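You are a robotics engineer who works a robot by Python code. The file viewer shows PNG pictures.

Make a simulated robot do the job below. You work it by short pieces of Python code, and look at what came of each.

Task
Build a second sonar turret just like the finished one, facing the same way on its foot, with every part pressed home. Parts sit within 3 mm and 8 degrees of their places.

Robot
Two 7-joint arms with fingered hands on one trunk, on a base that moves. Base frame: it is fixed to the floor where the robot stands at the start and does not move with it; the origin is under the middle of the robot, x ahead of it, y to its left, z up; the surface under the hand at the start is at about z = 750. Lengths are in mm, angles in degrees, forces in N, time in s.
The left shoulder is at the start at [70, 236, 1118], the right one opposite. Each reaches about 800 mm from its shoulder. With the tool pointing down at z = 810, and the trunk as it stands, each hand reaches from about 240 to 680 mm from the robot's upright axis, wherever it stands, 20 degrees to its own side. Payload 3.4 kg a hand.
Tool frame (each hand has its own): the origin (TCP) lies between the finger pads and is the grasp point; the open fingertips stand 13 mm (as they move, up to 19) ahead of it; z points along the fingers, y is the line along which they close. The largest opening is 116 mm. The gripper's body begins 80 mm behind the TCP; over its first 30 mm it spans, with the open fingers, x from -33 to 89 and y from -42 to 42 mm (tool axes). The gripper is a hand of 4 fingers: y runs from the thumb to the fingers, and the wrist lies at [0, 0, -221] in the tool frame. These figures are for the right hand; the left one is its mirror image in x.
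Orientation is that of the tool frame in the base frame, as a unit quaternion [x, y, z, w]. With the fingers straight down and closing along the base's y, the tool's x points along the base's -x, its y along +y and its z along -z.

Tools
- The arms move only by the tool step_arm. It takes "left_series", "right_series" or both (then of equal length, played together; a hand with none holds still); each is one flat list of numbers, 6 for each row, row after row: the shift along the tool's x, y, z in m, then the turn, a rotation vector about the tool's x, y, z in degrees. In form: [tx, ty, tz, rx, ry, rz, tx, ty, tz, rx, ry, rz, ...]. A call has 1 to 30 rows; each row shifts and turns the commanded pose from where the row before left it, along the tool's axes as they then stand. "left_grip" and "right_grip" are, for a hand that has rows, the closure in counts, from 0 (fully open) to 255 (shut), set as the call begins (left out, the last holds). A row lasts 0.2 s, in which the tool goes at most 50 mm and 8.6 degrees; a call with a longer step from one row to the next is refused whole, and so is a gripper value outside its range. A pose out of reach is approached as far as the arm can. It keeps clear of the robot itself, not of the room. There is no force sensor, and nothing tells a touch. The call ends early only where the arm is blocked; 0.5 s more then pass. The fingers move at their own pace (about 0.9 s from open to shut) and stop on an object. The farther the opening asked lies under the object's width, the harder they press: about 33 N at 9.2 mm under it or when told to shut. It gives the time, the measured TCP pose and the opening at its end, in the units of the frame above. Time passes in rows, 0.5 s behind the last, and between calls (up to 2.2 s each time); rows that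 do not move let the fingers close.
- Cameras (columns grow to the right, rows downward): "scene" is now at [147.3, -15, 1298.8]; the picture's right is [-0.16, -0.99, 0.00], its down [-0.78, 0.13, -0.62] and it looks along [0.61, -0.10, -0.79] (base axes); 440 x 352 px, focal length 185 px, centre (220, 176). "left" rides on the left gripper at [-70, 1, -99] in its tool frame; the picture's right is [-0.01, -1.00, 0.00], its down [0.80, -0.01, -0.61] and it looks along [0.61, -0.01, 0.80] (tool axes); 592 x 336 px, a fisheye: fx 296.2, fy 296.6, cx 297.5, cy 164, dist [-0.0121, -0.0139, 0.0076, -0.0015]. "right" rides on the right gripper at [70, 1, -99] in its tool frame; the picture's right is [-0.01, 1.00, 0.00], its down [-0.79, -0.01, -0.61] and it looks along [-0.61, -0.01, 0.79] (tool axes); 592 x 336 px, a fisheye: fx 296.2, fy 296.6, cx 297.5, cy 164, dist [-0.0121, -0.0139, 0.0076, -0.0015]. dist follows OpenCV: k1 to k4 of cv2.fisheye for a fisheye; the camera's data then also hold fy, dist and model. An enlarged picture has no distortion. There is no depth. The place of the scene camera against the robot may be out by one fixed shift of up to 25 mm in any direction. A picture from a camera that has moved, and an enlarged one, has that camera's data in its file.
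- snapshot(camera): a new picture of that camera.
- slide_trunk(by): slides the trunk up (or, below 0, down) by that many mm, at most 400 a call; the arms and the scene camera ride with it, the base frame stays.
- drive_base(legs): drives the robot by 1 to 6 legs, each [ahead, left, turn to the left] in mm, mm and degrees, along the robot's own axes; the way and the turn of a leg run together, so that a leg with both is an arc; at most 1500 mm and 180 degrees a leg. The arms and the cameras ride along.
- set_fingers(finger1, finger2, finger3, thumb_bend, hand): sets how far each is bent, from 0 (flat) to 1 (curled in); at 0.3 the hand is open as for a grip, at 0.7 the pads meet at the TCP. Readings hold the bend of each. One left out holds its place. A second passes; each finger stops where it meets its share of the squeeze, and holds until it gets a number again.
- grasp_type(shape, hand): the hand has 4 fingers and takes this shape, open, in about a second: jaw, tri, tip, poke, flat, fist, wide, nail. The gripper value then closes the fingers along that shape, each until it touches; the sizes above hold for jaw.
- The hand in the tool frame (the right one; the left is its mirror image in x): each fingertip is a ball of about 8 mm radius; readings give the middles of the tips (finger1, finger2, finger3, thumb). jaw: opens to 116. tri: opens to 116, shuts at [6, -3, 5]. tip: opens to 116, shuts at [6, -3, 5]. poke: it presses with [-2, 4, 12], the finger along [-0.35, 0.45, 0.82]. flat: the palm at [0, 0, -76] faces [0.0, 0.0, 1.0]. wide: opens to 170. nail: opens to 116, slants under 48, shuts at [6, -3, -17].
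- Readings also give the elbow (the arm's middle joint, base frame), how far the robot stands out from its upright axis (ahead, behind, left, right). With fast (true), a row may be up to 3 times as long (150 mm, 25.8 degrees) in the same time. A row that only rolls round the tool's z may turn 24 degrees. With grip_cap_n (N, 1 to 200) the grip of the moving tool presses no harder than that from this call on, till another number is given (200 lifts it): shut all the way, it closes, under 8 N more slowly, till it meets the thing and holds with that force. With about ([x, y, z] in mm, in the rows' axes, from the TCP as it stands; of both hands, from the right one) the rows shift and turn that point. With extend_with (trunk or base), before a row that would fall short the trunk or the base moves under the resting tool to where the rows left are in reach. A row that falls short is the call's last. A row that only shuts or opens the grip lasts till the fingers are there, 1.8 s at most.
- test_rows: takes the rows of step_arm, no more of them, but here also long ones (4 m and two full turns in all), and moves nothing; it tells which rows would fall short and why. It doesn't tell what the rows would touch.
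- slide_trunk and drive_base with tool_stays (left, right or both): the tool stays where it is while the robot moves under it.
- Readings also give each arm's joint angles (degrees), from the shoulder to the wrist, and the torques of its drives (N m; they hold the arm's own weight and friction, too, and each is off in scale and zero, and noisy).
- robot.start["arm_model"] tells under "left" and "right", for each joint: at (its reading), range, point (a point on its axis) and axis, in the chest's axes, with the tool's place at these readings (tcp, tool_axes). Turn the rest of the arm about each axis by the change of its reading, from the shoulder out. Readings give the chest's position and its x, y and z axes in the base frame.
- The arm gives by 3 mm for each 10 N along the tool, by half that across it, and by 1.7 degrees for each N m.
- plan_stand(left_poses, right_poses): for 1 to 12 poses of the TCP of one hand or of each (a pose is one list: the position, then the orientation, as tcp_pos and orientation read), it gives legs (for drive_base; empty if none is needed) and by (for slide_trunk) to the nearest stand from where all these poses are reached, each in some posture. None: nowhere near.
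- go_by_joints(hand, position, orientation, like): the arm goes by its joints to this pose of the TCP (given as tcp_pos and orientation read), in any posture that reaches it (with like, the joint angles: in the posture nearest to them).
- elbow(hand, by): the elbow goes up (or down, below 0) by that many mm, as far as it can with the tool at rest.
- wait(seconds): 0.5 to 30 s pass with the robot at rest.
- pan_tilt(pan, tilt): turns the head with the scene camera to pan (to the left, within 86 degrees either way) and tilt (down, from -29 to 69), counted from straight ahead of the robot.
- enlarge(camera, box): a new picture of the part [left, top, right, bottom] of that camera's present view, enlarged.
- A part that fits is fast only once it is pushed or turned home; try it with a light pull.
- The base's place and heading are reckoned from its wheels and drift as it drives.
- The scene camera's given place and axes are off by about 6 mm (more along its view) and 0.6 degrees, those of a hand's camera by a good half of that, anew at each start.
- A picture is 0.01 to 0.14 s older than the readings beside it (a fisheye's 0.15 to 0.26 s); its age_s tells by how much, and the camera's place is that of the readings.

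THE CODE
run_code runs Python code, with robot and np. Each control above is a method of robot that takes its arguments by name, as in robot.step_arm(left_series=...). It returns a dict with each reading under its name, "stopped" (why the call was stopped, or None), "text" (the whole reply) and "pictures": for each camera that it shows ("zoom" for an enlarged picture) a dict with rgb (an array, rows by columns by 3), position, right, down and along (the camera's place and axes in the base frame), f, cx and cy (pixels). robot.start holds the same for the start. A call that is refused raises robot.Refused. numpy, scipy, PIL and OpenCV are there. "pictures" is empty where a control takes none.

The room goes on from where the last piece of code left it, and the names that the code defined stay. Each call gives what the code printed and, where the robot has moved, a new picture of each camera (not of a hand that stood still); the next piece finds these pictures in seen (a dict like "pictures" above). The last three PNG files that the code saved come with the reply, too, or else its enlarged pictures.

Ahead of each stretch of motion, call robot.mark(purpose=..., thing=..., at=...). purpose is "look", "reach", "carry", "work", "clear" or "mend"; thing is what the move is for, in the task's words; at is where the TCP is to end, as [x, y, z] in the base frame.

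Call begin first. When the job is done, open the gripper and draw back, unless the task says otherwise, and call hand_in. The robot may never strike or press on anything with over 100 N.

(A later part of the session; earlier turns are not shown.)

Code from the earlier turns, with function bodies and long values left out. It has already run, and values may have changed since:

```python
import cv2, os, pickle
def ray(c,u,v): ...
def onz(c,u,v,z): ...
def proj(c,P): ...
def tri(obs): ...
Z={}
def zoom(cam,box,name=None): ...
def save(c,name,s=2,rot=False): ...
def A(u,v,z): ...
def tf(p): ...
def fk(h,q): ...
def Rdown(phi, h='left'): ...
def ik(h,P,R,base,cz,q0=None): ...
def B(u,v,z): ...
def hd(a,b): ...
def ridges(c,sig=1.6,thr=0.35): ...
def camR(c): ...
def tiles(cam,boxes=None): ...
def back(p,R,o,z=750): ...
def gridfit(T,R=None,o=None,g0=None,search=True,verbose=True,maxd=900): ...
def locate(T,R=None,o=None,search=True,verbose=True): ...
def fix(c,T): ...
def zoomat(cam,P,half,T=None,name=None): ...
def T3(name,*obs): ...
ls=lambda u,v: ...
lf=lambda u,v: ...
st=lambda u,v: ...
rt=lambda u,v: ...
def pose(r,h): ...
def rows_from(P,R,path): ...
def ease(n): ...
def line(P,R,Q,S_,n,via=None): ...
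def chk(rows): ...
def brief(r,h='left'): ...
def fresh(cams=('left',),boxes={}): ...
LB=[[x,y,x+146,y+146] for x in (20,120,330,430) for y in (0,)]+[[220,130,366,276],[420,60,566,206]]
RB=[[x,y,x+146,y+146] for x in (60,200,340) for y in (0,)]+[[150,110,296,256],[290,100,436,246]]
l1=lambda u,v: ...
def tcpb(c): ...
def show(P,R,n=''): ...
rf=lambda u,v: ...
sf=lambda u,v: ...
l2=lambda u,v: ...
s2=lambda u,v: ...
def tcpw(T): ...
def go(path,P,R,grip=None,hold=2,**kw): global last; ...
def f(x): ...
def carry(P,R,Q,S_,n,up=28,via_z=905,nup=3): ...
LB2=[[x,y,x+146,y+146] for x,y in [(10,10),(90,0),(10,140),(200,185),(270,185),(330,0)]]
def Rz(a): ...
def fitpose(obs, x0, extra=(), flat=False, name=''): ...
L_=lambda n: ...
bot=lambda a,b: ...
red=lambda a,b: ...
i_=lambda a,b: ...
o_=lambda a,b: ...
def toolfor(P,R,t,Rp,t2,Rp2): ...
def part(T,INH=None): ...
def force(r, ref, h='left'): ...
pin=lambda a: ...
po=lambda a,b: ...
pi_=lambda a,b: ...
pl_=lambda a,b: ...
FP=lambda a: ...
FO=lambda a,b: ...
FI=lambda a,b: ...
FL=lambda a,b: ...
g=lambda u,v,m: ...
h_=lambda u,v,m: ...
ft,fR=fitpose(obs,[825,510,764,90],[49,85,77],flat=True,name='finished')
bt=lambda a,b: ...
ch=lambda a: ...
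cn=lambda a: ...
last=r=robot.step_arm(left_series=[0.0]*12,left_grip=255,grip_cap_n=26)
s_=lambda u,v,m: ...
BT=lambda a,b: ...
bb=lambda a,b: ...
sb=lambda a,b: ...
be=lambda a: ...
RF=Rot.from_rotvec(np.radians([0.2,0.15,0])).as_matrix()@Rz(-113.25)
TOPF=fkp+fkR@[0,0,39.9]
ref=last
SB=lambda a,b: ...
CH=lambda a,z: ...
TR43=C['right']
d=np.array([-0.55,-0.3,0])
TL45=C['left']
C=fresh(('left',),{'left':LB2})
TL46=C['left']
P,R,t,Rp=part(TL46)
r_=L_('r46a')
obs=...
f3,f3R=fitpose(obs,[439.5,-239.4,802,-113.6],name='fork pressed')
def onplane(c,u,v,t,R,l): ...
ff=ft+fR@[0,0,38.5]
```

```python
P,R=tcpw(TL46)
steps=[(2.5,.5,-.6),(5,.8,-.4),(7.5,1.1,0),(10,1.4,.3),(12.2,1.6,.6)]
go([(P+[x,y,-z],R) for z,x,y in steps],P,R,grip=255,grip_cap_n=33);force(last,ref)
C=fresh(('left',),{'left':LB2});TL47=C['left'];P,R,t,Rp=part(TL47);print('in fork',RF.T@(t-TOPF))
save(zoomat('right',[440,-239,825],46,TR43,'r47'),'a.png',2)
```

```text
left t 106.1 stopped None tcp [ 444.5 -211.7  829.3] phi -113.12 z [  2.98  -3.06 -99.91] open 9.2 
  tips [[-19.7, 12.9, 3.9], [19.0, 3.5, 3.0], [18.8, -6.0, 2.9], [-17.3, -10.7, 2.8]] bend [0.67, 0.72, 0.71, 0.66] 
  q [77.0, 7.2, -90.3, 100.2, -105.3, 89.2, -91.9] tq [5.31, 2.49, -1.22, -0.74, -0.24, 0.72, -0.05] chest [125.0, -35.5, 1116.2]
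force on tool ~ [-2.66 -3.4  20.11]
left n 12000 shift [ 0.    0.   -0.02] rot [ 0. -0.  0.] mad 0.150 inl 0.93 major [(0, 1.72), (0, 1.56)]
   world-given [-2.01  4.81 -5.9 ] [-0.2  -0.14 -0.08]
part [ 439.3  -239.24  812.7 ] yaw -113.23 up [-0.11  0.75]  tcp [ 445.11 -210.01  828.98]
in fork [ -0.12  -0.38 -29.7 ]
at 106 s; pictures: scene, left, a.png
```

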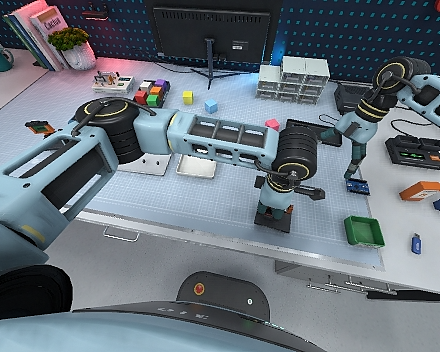

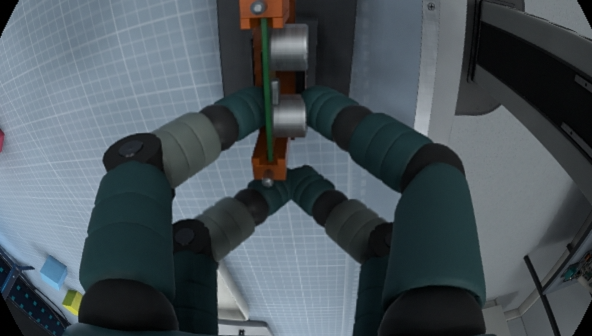

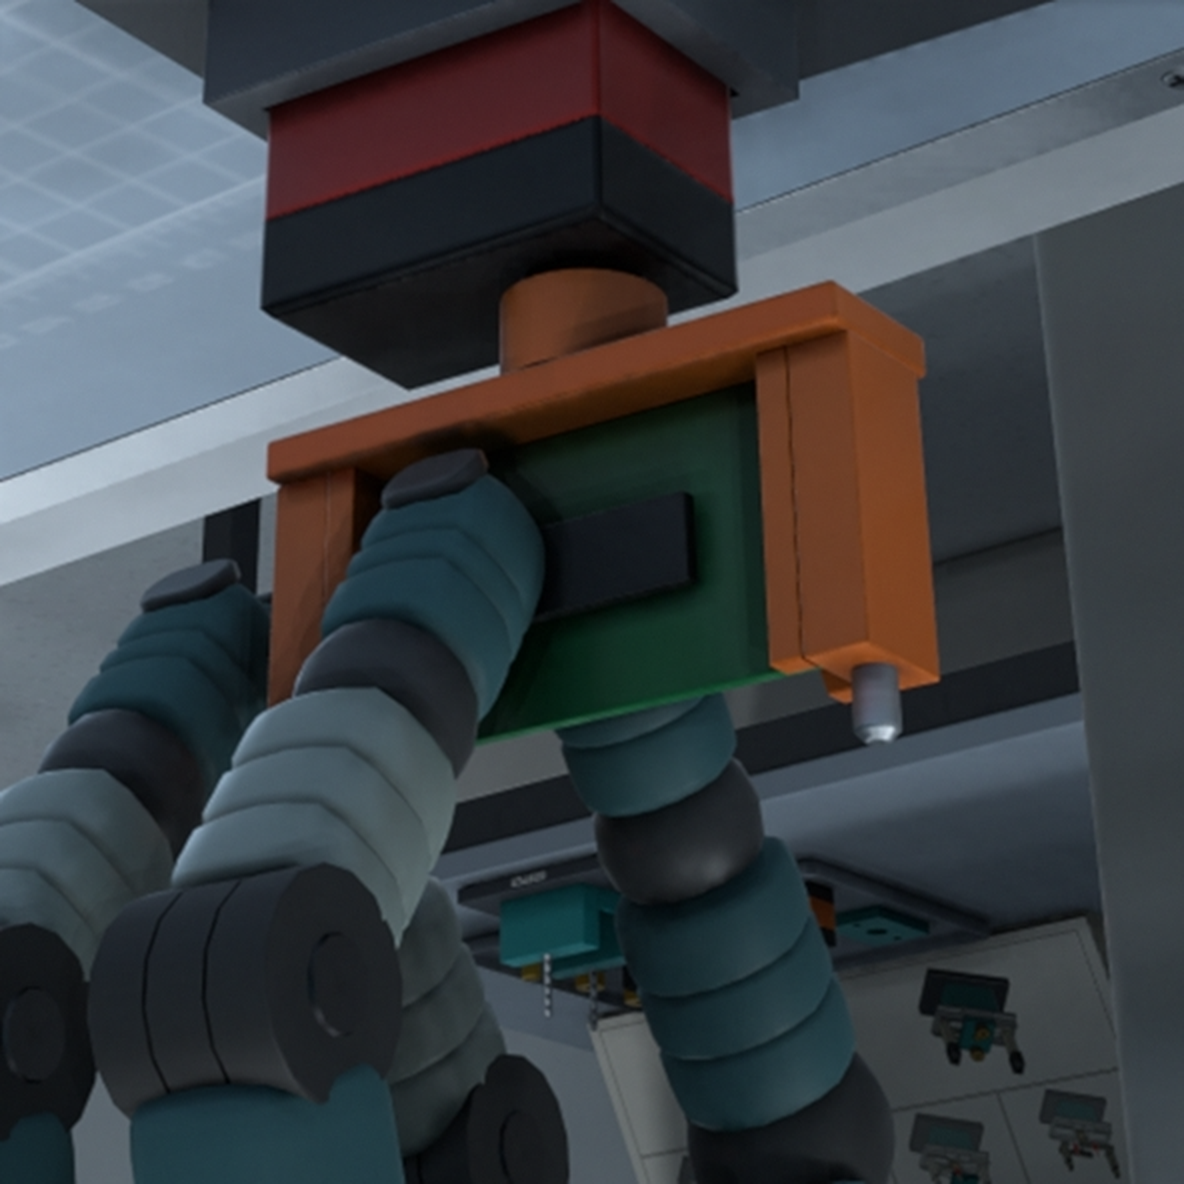

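```python
steps=[(3,-.3,-.5),(6,-.6,-1.0),(8.5,-.9,-1.4),(10,-1,-1.6),(10.7,-1,-1.7)]
go([(P+[x,y,z],R) for z,x,y in steps],P,R);force(last,ref)
C=fresh(('left',),{'left':LB2});TL48=C['left'];P,R,t,Rp=part(TL48);print('in fork',RF.T@(t-TOPF))
save(zoomat('right',[440,-239,825],46,TR43,'r48'),'a.png',2)
```

```text
left t 107.6 stopped None tcp [ 444.  -213.5  831.8] phi -113.10 z [  3.21  -1.95 -99.93] open 9.0 
  tips [[-19.7, 12.9, 3.9], [19.0, 3.5, 3.0], [18.8, -6.0, 2.9], [-17.3, -10.7, 2.8]] bend [0.67, 0.72, 0.71, 0.66] 
  q [77.6, 6.4, -90.2, 99.8, -104.7, 90.2, -91.5] tq [10.86, -1.23, 6.23, 0.87, -0.03, -0.01, -0.04] chest [127.3, -37.0, 1116.8]
force on tool ~ [-0.07  0.73  0.09]
left n 12000 shift [-0.   -0.01 -0.01] rot [ 0. -0.  0.] mad 0.153 inl 0.93 major [(0, 1.7), (0, 1.52)]
   world-given [-1.49  5.87 -5.53] [-0.38 -0.16  0.01]
part [ 439.69 -239.77  814.48] yaw -113.07 up [-0.19  0.02]  tcp [ 445.4  -210.73  831.14]
in fork [  0.2    0.18 -27.92]
at 108 s; pictures: scene, a.png
```

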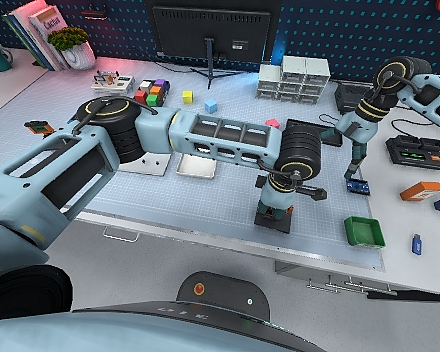

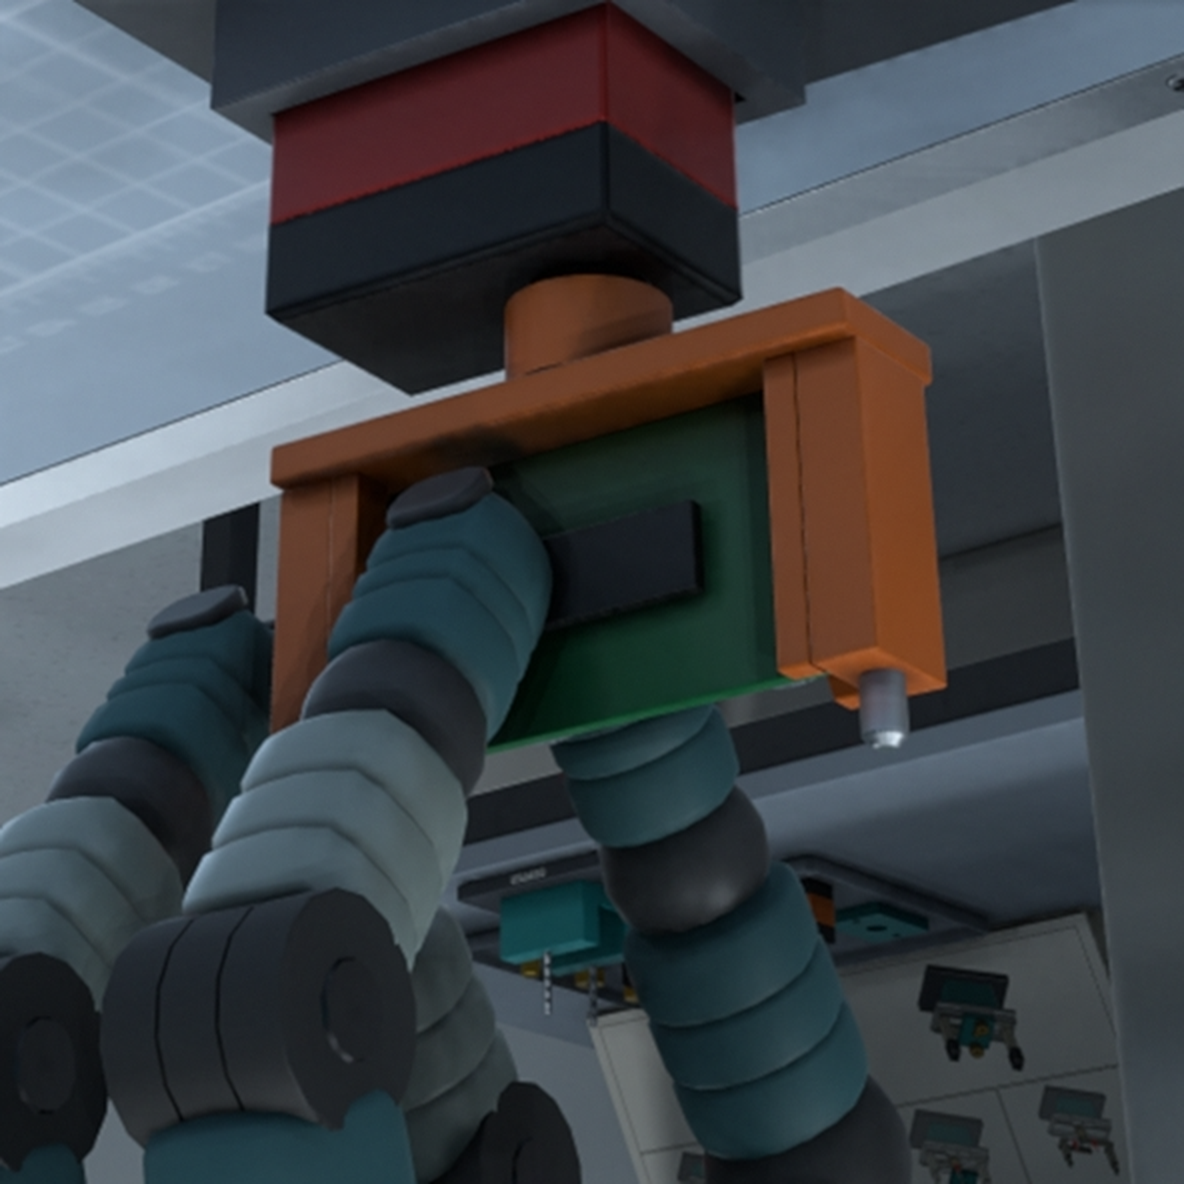

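```python
go([(P+[0,0,0.8],R)],P,R);force(last,ref)
C=fresh(('left',),{'left':LB2});TL49=C['left'];P,R,t,Rp=part(TL49);print('in fork',RF.T@(t-TOPF))
save(zoomat('right',[440,-239,825],46,TR43,'r49'),'a.png',2)
def shift(a,b,box):
    x0,y0,x1,y1=[v//2 for v in box];A=cv2.cvtColor(Z[a]['rgb'],cv2.COLOR_RGB2GRAY).astype(np.float32);B=cv2.cvtColor(Z[b]['rgb'],cv2.COLOR_RGB2GRAY).astype(np.float32)
    m=25;res=cv2.matchTemplate(B[max(y0-m,0):y1+m,x0-m:x1+m],A[y0:y1,x0:x1],cv2.TM_CCOEFF_NORMED);j,i=np.unravel_index(res.argmax(),res.shape)
    def sub(v,k): return k+(0.5*(v[k-1]-v[k+1])/(v[k-1]-2*v[k]+v[k+1]) if 0<k<len(v)-1 else 0)
    return np.array([sub(res[j],i)-m,sub(res[:,i],j)-min(m,y0)])*2/10.6
BOX=dict(socket=(190,70,260,130),servo=(560,90,660,170),fork=(800,270,940,360),chip=(640,480,730,610))
for b in ('r47','r49','r46','r46a'): print(b,{k:shift('r48',b,v) for k,v in BOX.items()})
```

```text
left t 108.3 stopped None tcp [ 443.8 -213.6  832.3] phi -113.10 z [  3.21  -1.95 -99.93] open 9.0 
  tips [[-19.7, 12.9, 3.9], [19.0, 3.5, 3.0], [18.8, -6.0, 2.9], [-17.3, -10.7, 2.8]] bend [0.67, 0.72, 0.71, 0.66] 
  q [77.6, 6.4, -90.2, 99.9, -104.6, 90.3, -91.4] tq [10.88, -1.28, 5.82, 1.51, 0.0, -0.15, 0.0] chest [127.3, -37.0, 1116.8]
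force on tool ~ [ 0.73 -0.17 -0.18]
left n 12000 shift [ 0.02  0.04 -0.02] rot [-0. -0.  0.] mad 0.150 inl 0.93 major [(0, 1.72), (0, 1.54)]
   world-given [-1.4   5.86 -5.69] [-0.35 -0.17  0.  ]
part [ 439.64 -239.79  814.86] yaw -113.08 up [-0.21 -0.03]  tcp [ 445.34 -210.77  831.55]
in fork [  0.24   0.14 -27.54]
r47 {'socket': array([-0.74, -0.53]), 'servo': array([-0.67, -0.57]), 'fork': array([-0.43, -0.44]), 'chip': array([-0.68, -0.76])}
r49 {'socket': array([-0.1 , -0.01]), 'servo': array([-0.04,  0.01]), 'fork': array([-0.02, -0.  ]), 'chip': array([-0.05,  0.22])}
r46 {'socket': array([-0.14,  0.01]), 'servo': array([0.17, 0.46]), 'fork': array([-0.07,  0.24]), 'chip': array([-0.21,  2.76])}
r46a {'socket': array([-0.1 , -0.25]), 'servo': array([ 0.44, -0.24]), 'fork': array([ 0.72, -0.37]), 'chip': array([ 0.85, -0.38])}
at 108 s; pictures: scene, a.png
```

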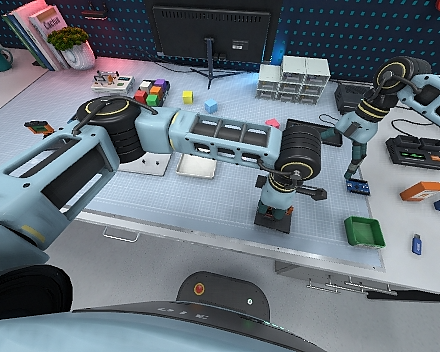

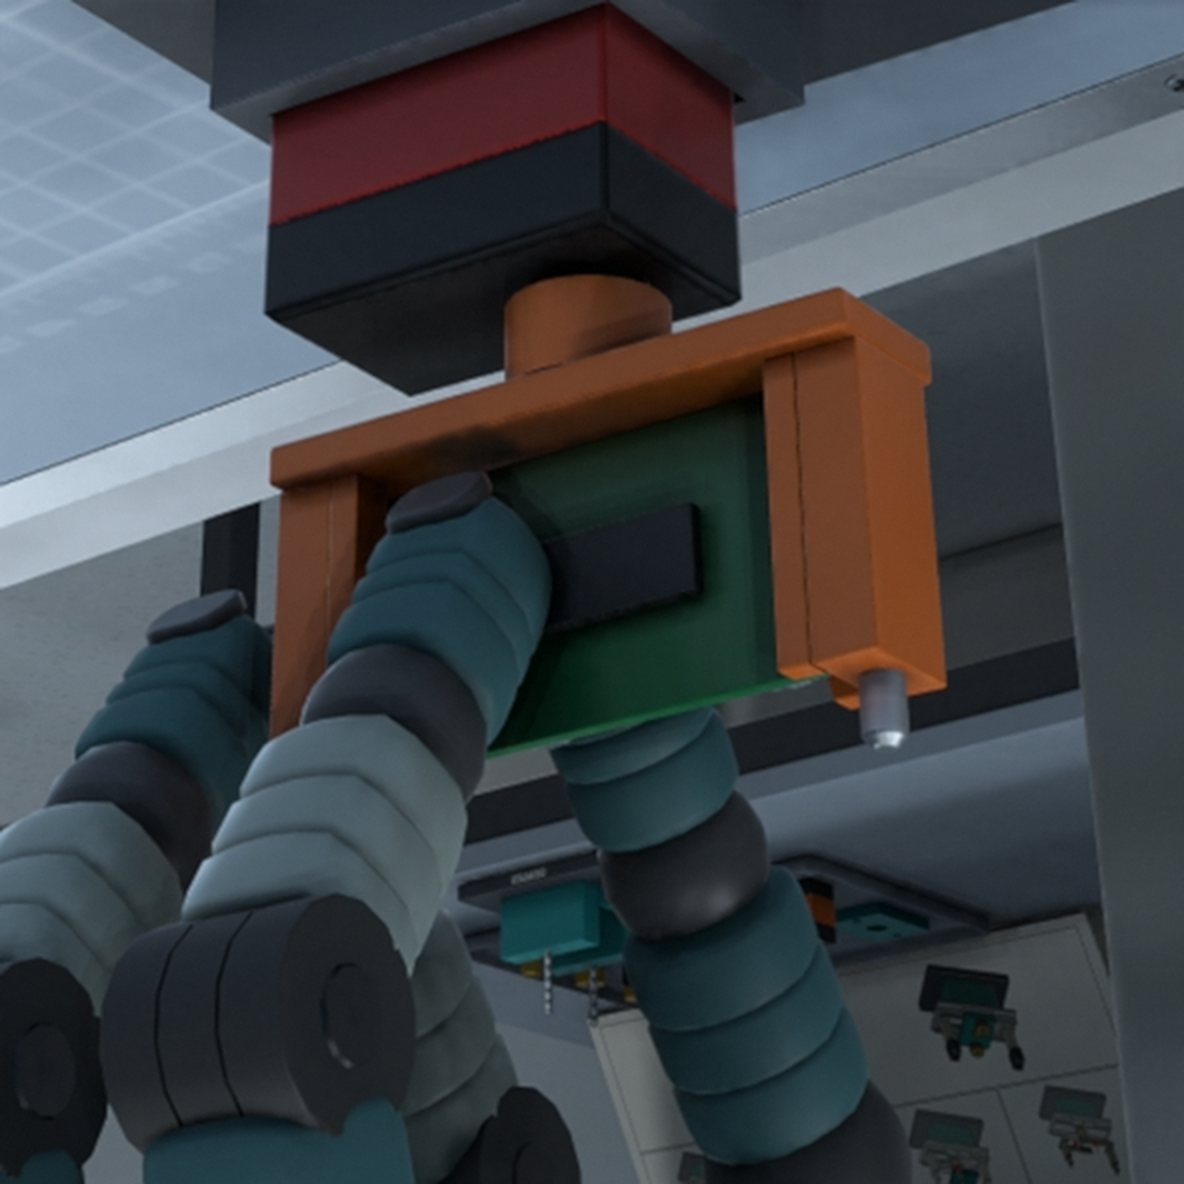

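```python
go([(P+[0,0,0.9],R)],P,R);force(last,ref)
C=fresh(('left',),{'left':LB2});TL50=C['left'];P,R,t,Rp=part(TL50);print('in fork',RF.T@(t-TOPF))
save(zoomat('right',[440,-239,825],46,TR43,'r50'),'a.png',2)
BOX['finger']=(380,460,500,540)
for b in ('r47','r45','r49','r50'): print(b,{k:shift('r48',b,v) for k,v in BOX.items()})
```

```text
left t 109.0 stopped None tcp [ 445.1 -213.   834.1] phi -113.10 z [  3.21  -1.95 -99.93] open 9.0 
  tips [[-19.7, 12.9, 3.9], [19.0, 3.5, 3.0], [18.8, -6.0, 2.9], [-17.3, -10.7, 2.8]] bend [0.67, 0.72, 0.71, 0.66] 
  q [77.8, 6.4, -90.0, 100.0, -104.5, 90.4, -91.3] tq [10.85, -1.18, 6.27, 1.52, 0.06, -0.08, -0.03] chest [127.3, -37.0, 1116.8]
force on tool ~ [ 0.77 -0.37 -0.97]
left n 12000 shift [-0.01  0.02 -0.02] rot [-0. -0. -0.] mad 0.151 inl 0.93 major [(0, 1.69), (0, 1.48)]
   world-given [-2.8   6.61 -5.34] [-0.28 -0.15  0.02]
part [ 439.38 -239.83  816.02] yaw -113.08 up [-0.23 -0.04]  tcp [ 445.08 -210.81  832.71]
in fork [  0.38  -0.09 -26.38]
r47 {'socket': array([-0.74, -0.53]), 'servo': array([-0.67, -0.57]), 'fork': array([-0.43, -0.44]), 'chip': array([-0.68, -0.76]), 'finger': array([-0.54, -1.71])}
r45 {'socket': array([-0.2 , -0.03]), 'servo': array([-0.07, -0.08]), 'fork': array([ 0.26, -0.11]), 'chip': array([ 0.16, -0.17]), 'finger': array([ 0.42, -0.51])}
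r49 {'socket': array([-0.1 , -0.01]), 'servo': array([-0.04,  0.01]), 'fork': array([-0.02, -0.  ]), 'chip': array([-0.05,  0.22]), 'finger': array([-0.05,  0.37])}
r50 {'socket': array([-0.17,  0.06]), 'servo': array([0.03, 0.1 ]), 'fork': array([0.17, 0.02]), 'chip': array([0.23, 1.41]), 'finger': array([0.21, 1.58])}
at 109 s; pictures: scene, a.png
```

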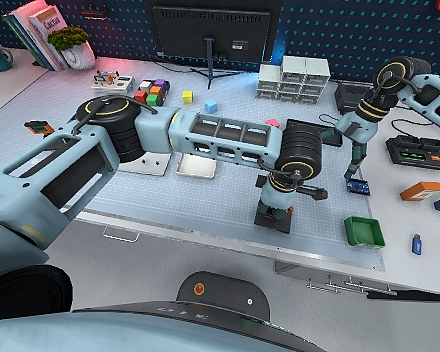

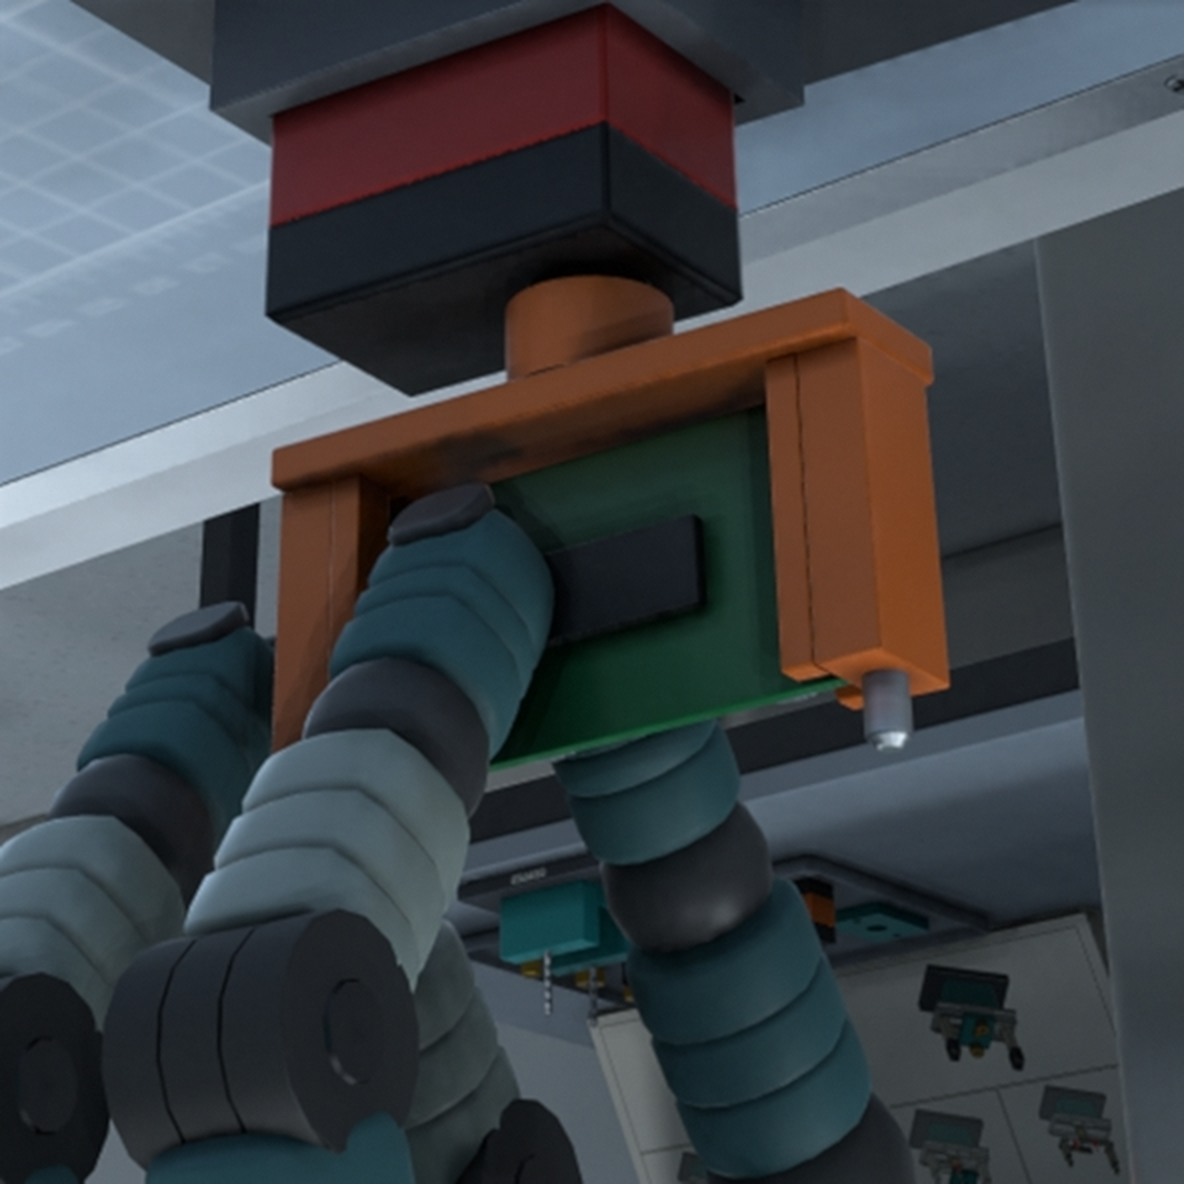

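```python
steps=[(2.5,.2,.4),(5,.5,.8),(7.5,.8,1.2),(10.3,1.0,1.6)]
go([(P+[x,y,-z],R) for z,x,y in steps]+[(P+[1.0,1.6,-10.3],R)]*2+[(P+[.6,1.0,-7],R),(P+[.3,.6,-4],R)],P,R,hold=0);force(last,ref)
robot.mark(purpose='clear',thing='sonar board',at=[445,-211,875])
last=r=robot.step_arm(left_series=[0.0]*12,left_grip=178);brief(r)
C=fresh(('left',),{'left':LB2});TL51=C['left'];P,R=tcpw(TL51);show(P,R)
Z['l51']=fix(zoom('left',[190,0,400,210]),TL51);save(Z['l51'],'a.png',2)
save(zoomat('right',[440,-239,825],46,TR43,'r51'),'b.png',2)
for b in ('r51',): print(b,{k:shift('r48',b,v) for k,v in BOX.items() if k!='finger'})
```

```text
left t 110.9 stopped None tcp [ 444.6 -212.8  831. ] phi -113.11 z [  2.99  -2.34 -99.93] open 9.1 
  tips [[-19.7, 12.9, 3.9], [19.0, 3.5, 3.0], [18.8, -6.0, 2.9], [-19.5, -10.9, 3.5]] bend [0.67, 0.72, 0.71, 0.66] 
  q [77.5, 6.8, -90.3, 100.1, -104.8, 89.8, -91.6] tq [9.66, -0.5, 4.7, 1.18, 0.2, 0.05, 0.0] chest [127.0, -36.8, 1116.6]
force on tool ~ [ 0.44 -1.31  3.18]
left t 112.3 stopped None tcp [ 445.  -212.3  830. ] phi -113.10 z [  3.21  -1.95 -99.93] open 35.6 
  tips [[-18.8, 25.9, 5.4], [18.9, 25.4, 4.2], [18.9, -25.4, 3.7], [-19.6, -25.3, 3.7]] bend [0.58, 0.58, 0.58, 0.58] 
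  q [77.5, 6.5, -90.5, 99.9, -104.8, 90.0, -91.5] tq [10.59, -0.54, 6.19, 1.51, 0.02, -0.06, -0.05] chest [127.3, -37.0, 1116.8]
left n 12000 shift [0.   0.   0.02] rot [-0.  0. -0.] mad 0.151 inl 0.93 major [(0, 1.69), (0, 1.52)]
   world-given [-2.96  5.02 -5.73] [-0.3  -0.22 -0.04]
 [ 445.38 -210.31  829.1 ] phi -113.07 tilt xy (deg) [ 2.02 -0.93]
r51 {'socket': array([-0.17,  0.03]), 'servo': array([-0.11,  0.  ]), 'fork': array([-0.02,  0.04]), 'chip': array([-0.07, -0.07])}
at 112 s; pictures: scene, left, a.png, b.png
```

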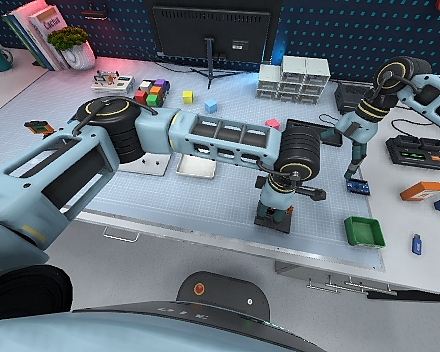

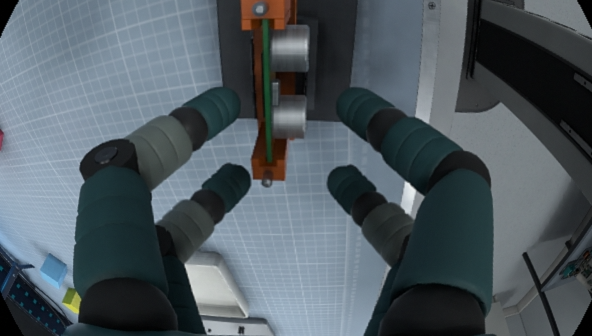

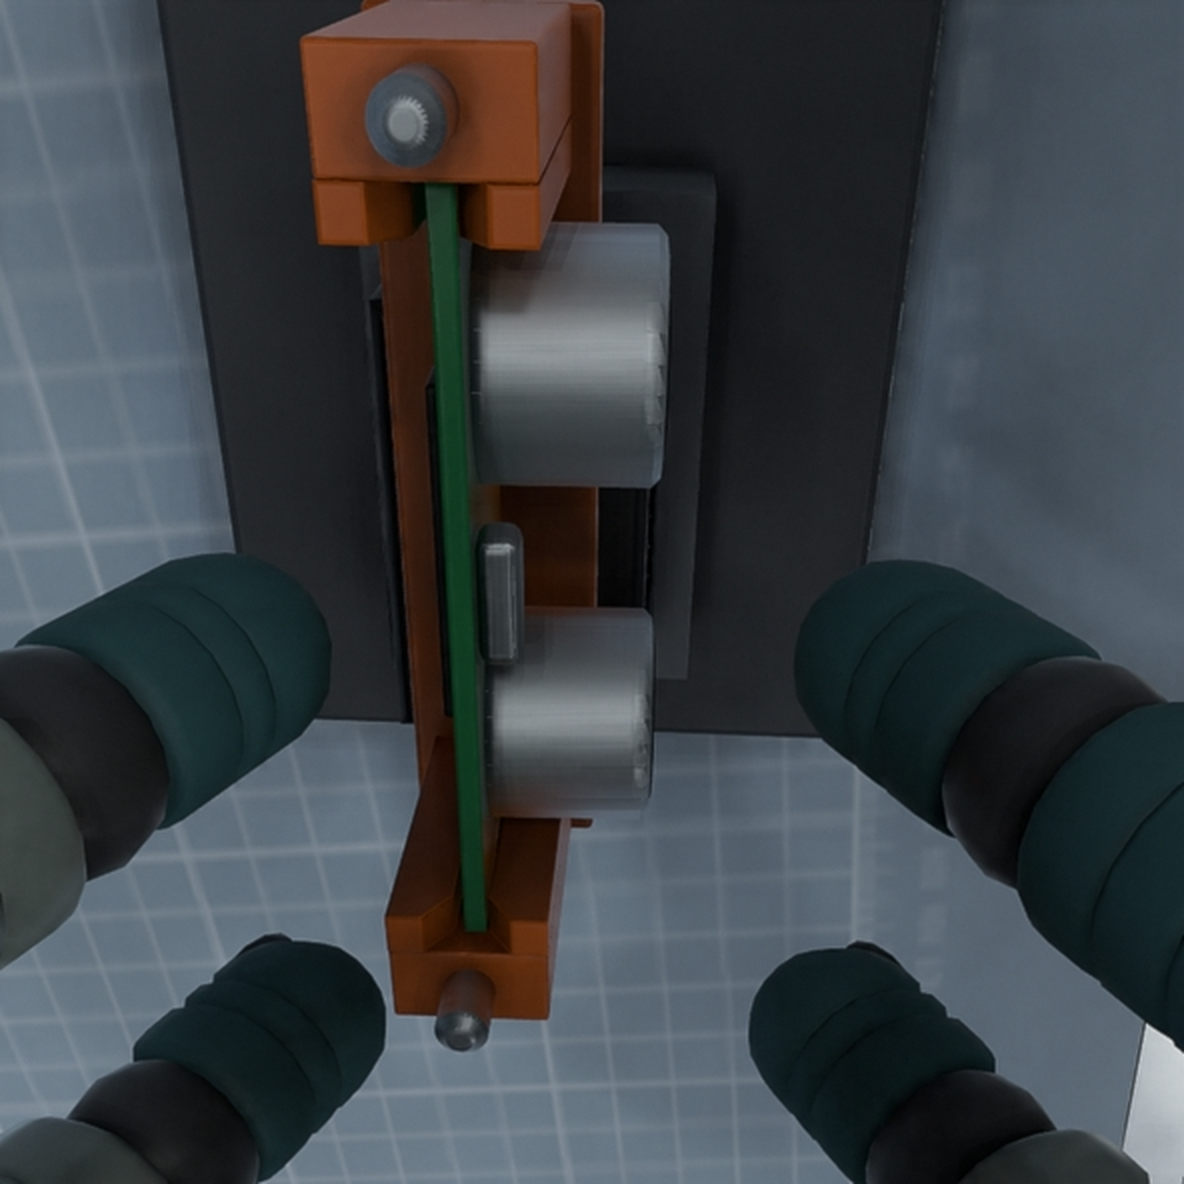

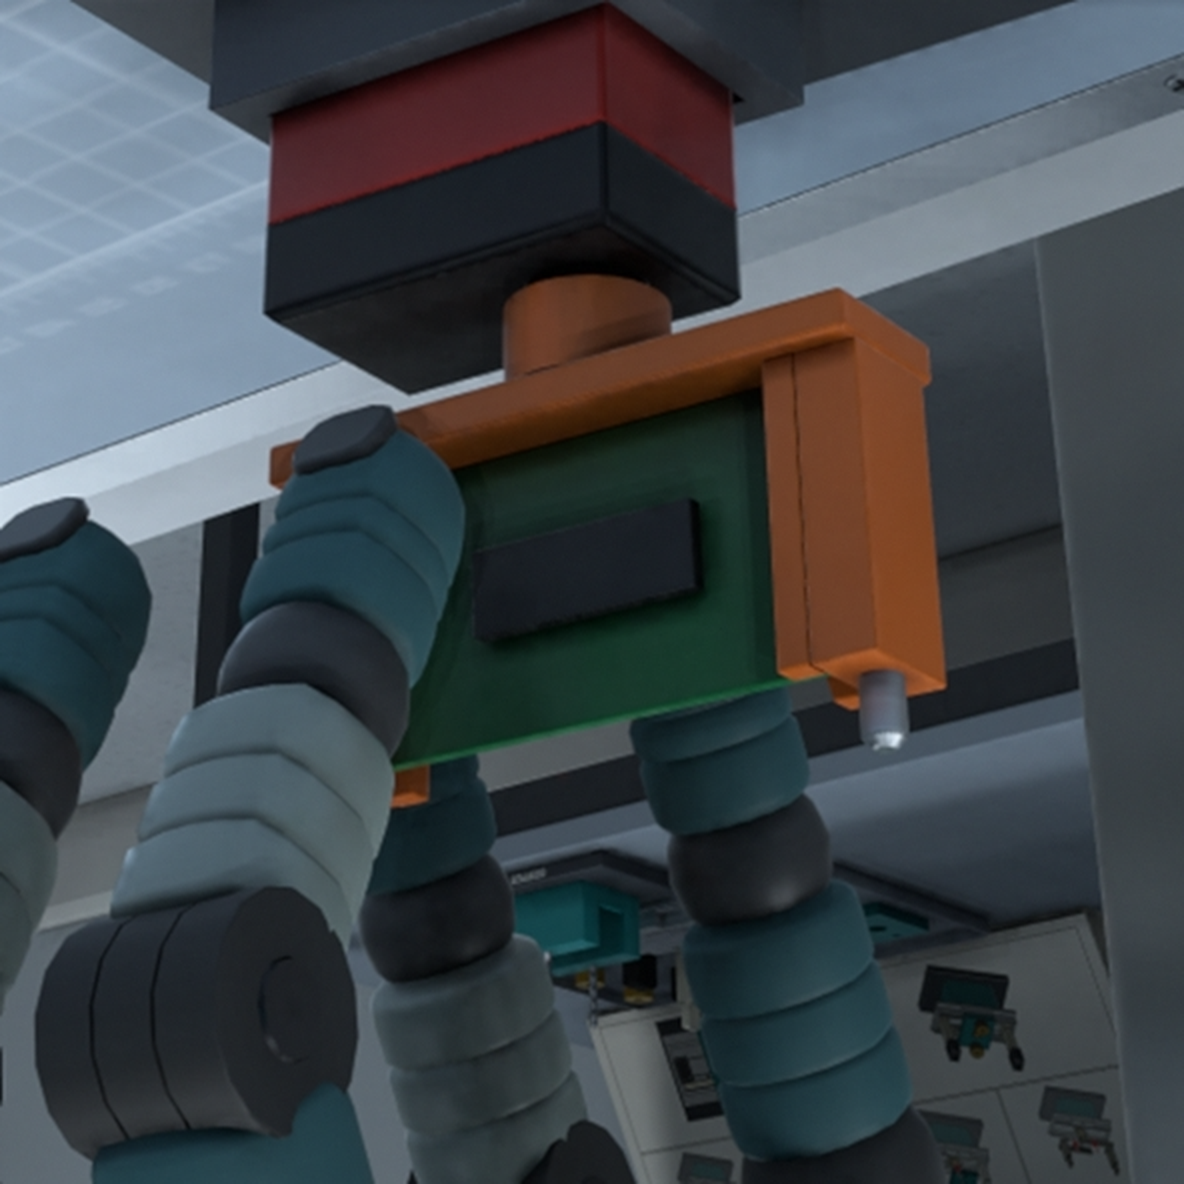

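```python
l,r_=L_('l51'),L_('r51')
obs=[l(404,123,FP(1)),l(462,1031,FP(-1)),l(301,38,FO(1,1)),l(537,41,FO(1,-1)),l(319,245,FI(1,1)),l(541,250,FI(1,-1)),l(385,917,FI(-1,1)),l(549,922,FI(-1,-1)),l(395,1014,FO(-1,1)),l(549,1020,FO(-1,-1)),
r_(887,743,FP(1)),r_(877,651,FO(1,1)),r_(946,687,FO(1,-1)),r_(778,672,FI(1,1)),r_(846,327,FL(1,1)),r_(931,381,FL(1,-1)),r_(270,484,FL(-1,1))]
f4,f4R=fitpose(obs,[439.5,-239.4,802,-113.6],name='fork')
BAR=np.array([736.15,196.4,754.1])
M=P+[0,0,36];Q=BAR+[0,0,42];S_=Rdown(-12.6)
path=[(P+[0,0,z],R) for z in (6,19,36)]+line(M,R,Q,S_,20,via=[[M[0],M[1],925],[Q[0],Q[1],880]]);print(chk(rows_from(P,R,path)))
robot.mark(purpose='reach',thing='top bar',at=[float(x) for x in Q])
go(path,P,R)
C=fresh(('left','scene','right'),{'left':LB,'right':RB});TL52,TS52,TR52=C['left'],C['scene'],C['right'];show(*tcpw(TL52))
save(zoomat('left',BAR+[0,0,8],80,TL52,'l52'),'a.png',2)
save(zoomat('right',[440,-238,815],50,TR52,'r52'),'b.png',2)
save(zoomat('scene',[440,-238,810],28,TS52,'s52'),'c.png',2.5)
```

```text
fork pos [ 439.81 -239.14  802.13] yaw -113.47 up xy(deg) [ 0.08 -0.06] extra [] 
   err [0.01 0.52 0.02 0.09 0.16 0.13 0.12 0.09 0.09 0.03 0.27 0.09 0.14 0.16 0.48 0.13 0.24]
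(23, np.float64(49.7), np.float64(6.6))
left t 118.1 stopped None tcp [736.2 193.1 795.5] phi -12.86 z [  -0.84   -0.31 -100.  ] open 35.6 
  tips [[-19.0, 26.3, 3.8], [18.9, 25.4, 4.2], [18.9, -25.4, 3.7], [-19.6, -25.3, 3.7]] bend [0.58, 0.58, 0.58, 0.58] 
  q [68.4, 62.6, -77.5, 79.3, -98.0, 81.7, -68.3] tq [11.12, 3.62, 5.9, 1.02, 0.06, -0.02, -0.04] chest [127.8, -35.2, 1118.2]
left n 12000 shift [0.01 0.03 0.  ] rot [-0. -0.  0.] mad 0.171 inl 0.91 major [(0, 1.81), (0, 1.5)]
   world-given [-3.59 -1.9  -6.58] [ 0.17 -0.27  0.  ]
scene n 12000 shift [ 0.01 -0.    0.  ] rot [0. 0. 0.] mad 0.172 inl 0.91 major [(0, 1.85), (0, 1.63)]
   world-given [ 6.37 -3.98 -3.3 ] [ 0.35 -0.39 -0.16]
right n 12000 shift [-0.01 -0.02 -0.01] rot [ 0.  0. -0.] mad 0.163 inl 0.95 major [(0, 1.69), (0, 1.45)]
   world-given [-3.56  3.81 -2.73] [0.03 0.21 0.01]
 [737.3  195.99 794.14] phi -12.75 tilt xy (deg) [-0.62 -0.02]
at 118 s; pictures: scene, left, a.png, b.png, c.png
```

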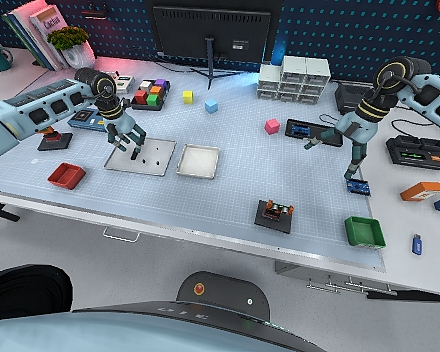

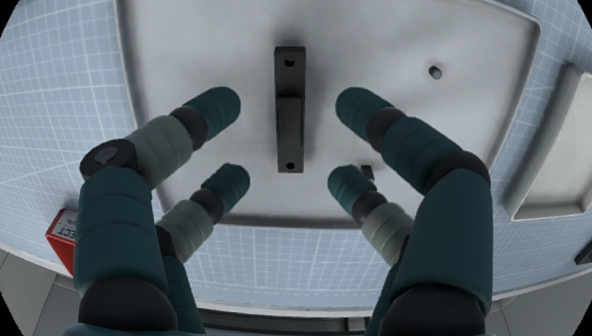

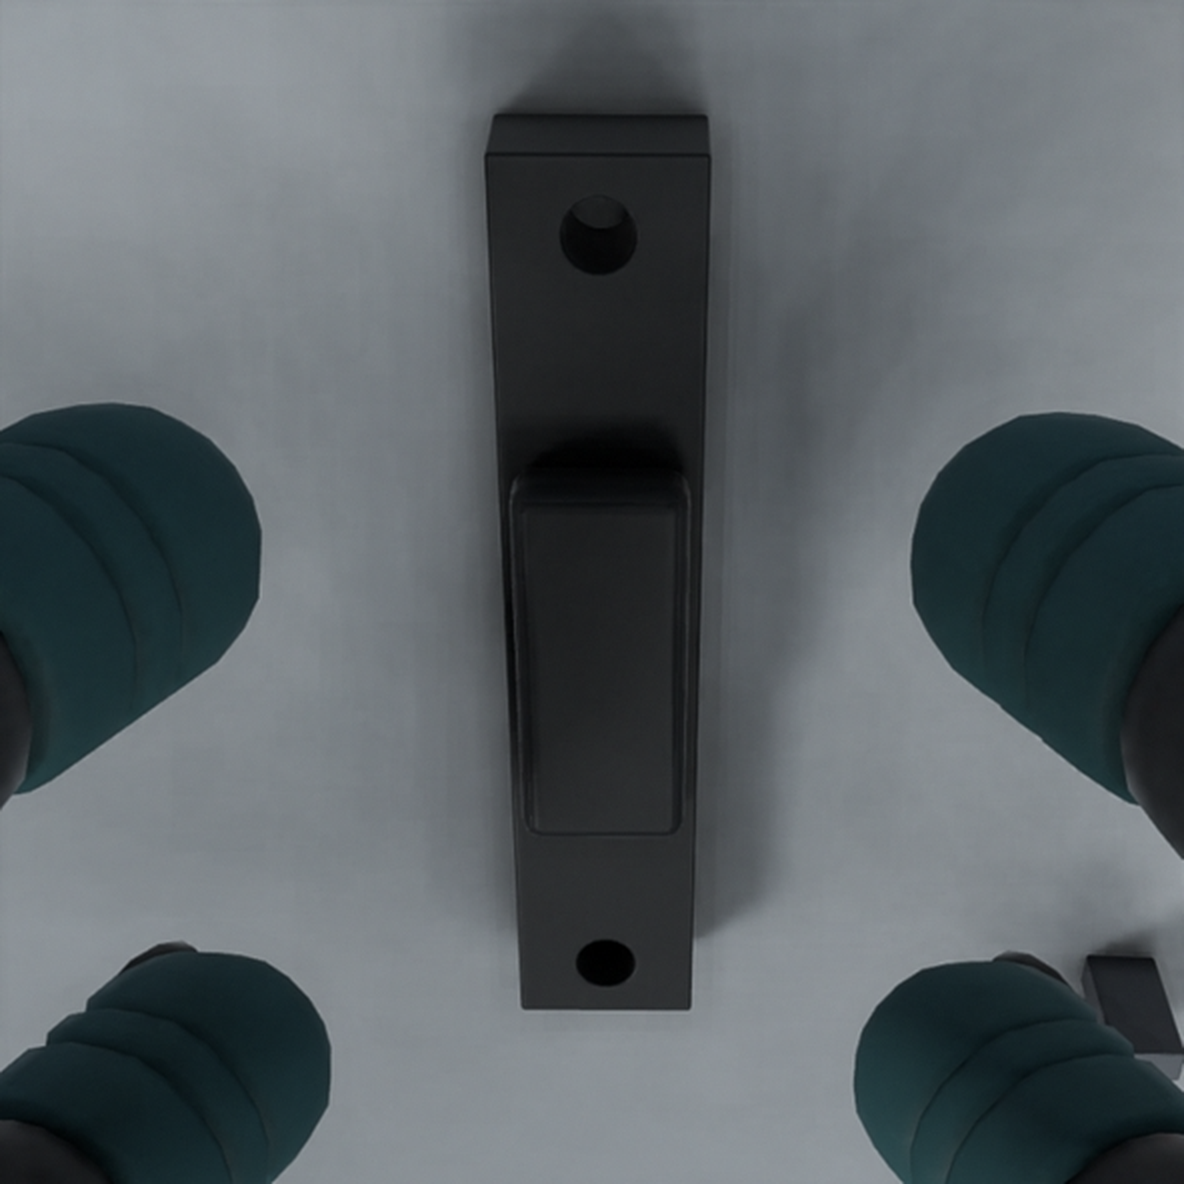

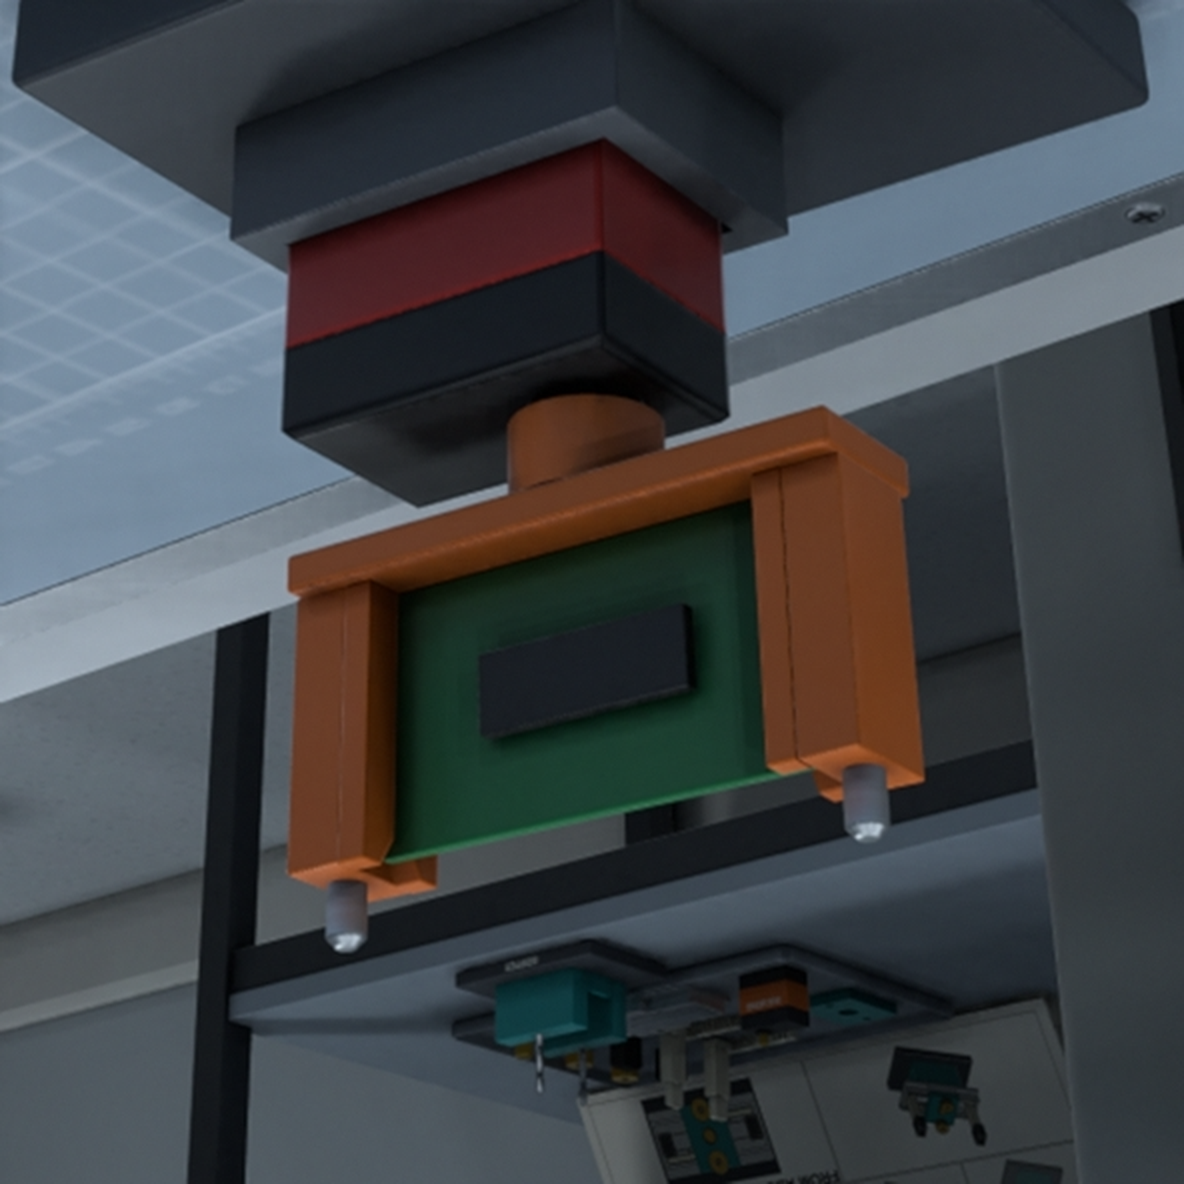

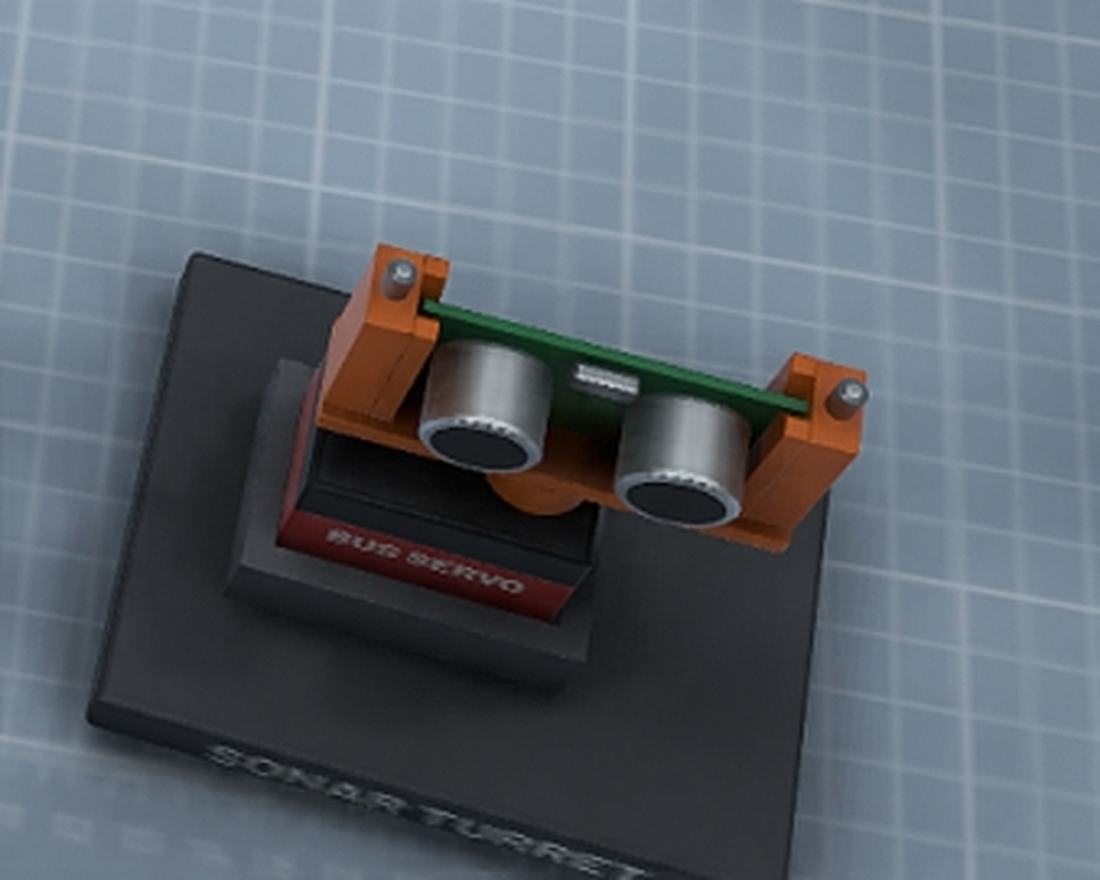

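```python
l,l1_=L_('l52'),L_('l1_servo')
bc=lambda a,b:(lambda e:(e[0]*a,e[1]*b,8.7));bl=lambda a,b:(lambda e:(e[0]*a,e[1]*b,e[2]));BH=lambda a:(29*a,0,8.7)
obs=[l(598,235,BH(1)),l(605,962,BH(-1)),l(485,155,bc(1,1)),l(711,155,bc(1,-1)),l(522,1009,bc(-1,1)),l(691,1009,bc(-1,-1)),l(495,115,bl(1,1)),l(708,115,bl(1,-1)),
l1_(874,622,BH(1)),l1_(537,1082,BH(-1)),l1_(841,540,bc(1,1)),l1_(971,613,bc(1,-1)),l1_(455,1087,bc(-1,1)),l1_(571,1140,bc(-1,-1)),l1_(832,501,bl(1,1)),l1_(956,570,bl(1,-1)),l1_(455,1041,bl(-1,1)),
('l0_servo',2,827,506,BH(1)),('l0_servo',2,1011,927,BH(-1))]
bp,bR=fitpose(obs,[736,196,754,-12.6],[34,7,0],flat=True,name='bar')
print('hole dia',np.linalg.norm(onz(Z['l52'],559/2,235/2,762.8)-onz(Z['l52'],638/2,235/2,762.8)))
P,R=tcpw(TL52)
Q=np.array([bp[0],bp[1],769.5]);S_=Rdown(-12.6)
robot.mark(purpose='reach',thing='top bar',at=[736,196,768])
go(line(P,R,Q,S_,5),P,R,grip=188)
C=fresh(('left',),{'left':LB});TL53=C['left'];P,R=tcpw(TL53);show(P,R);print('bar in tool',R.T@(bp-P))
save(zoomat('left',BAR+[0,0,8],95,TL53,'l53'),'a.png',2)
```

```text
bar pos [736.04 196.32 754.17] yaw -12.59 up xy(deg) [0. 0.] extra [33.83  6.87  0.28] 
   err [0.27 0.21 0.28 0.26 0.29 0.26 0.22 0.19 0.13 0.11 0.16 0.19 0.25 0.23 0.19 0.36 0.08 0.09 0.18]
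hole dia 4.968249448267137
left t 119.6 stopped None tcp [735.  194.  769.8] phi -12.74 z [   0.55   -0.46 -100.  ] open 30.0 
  tips [[-18.9, 22.3, 4.9], [18.5, 23.0, 4.7], [18.9, -23.1, 4.4], [-18.5, -22.9, 5.2]] bend [0.59, 0.6, 0.6, 0.6] 
  q [65.7, 62.1, -78.3, 78.6, -99.1, 77.7, -68.3] tq [10.17, 4.49, 6.21, 1.29, 0.08, -0.13, -0.03] chest [127.8, -35.2, 1118.2]
left n 12000 shift [-0.    0.02  0.01] rot [-0. -0.  0.] mad 0.185 inl 0.91 major [(0, 2.01), (0, 1.54)]
   world-given [-3.62 -3.15 -5.32] [ 0.31 -0.26 -0.01]
 [736.38 195.21 769.76] phi -12.81 tilt xy (deg) [ 0.09 -0.09]
bar in tool [ 0.61  1.03 15.59]
at 120 s; pictures: scene, left, a.png
```

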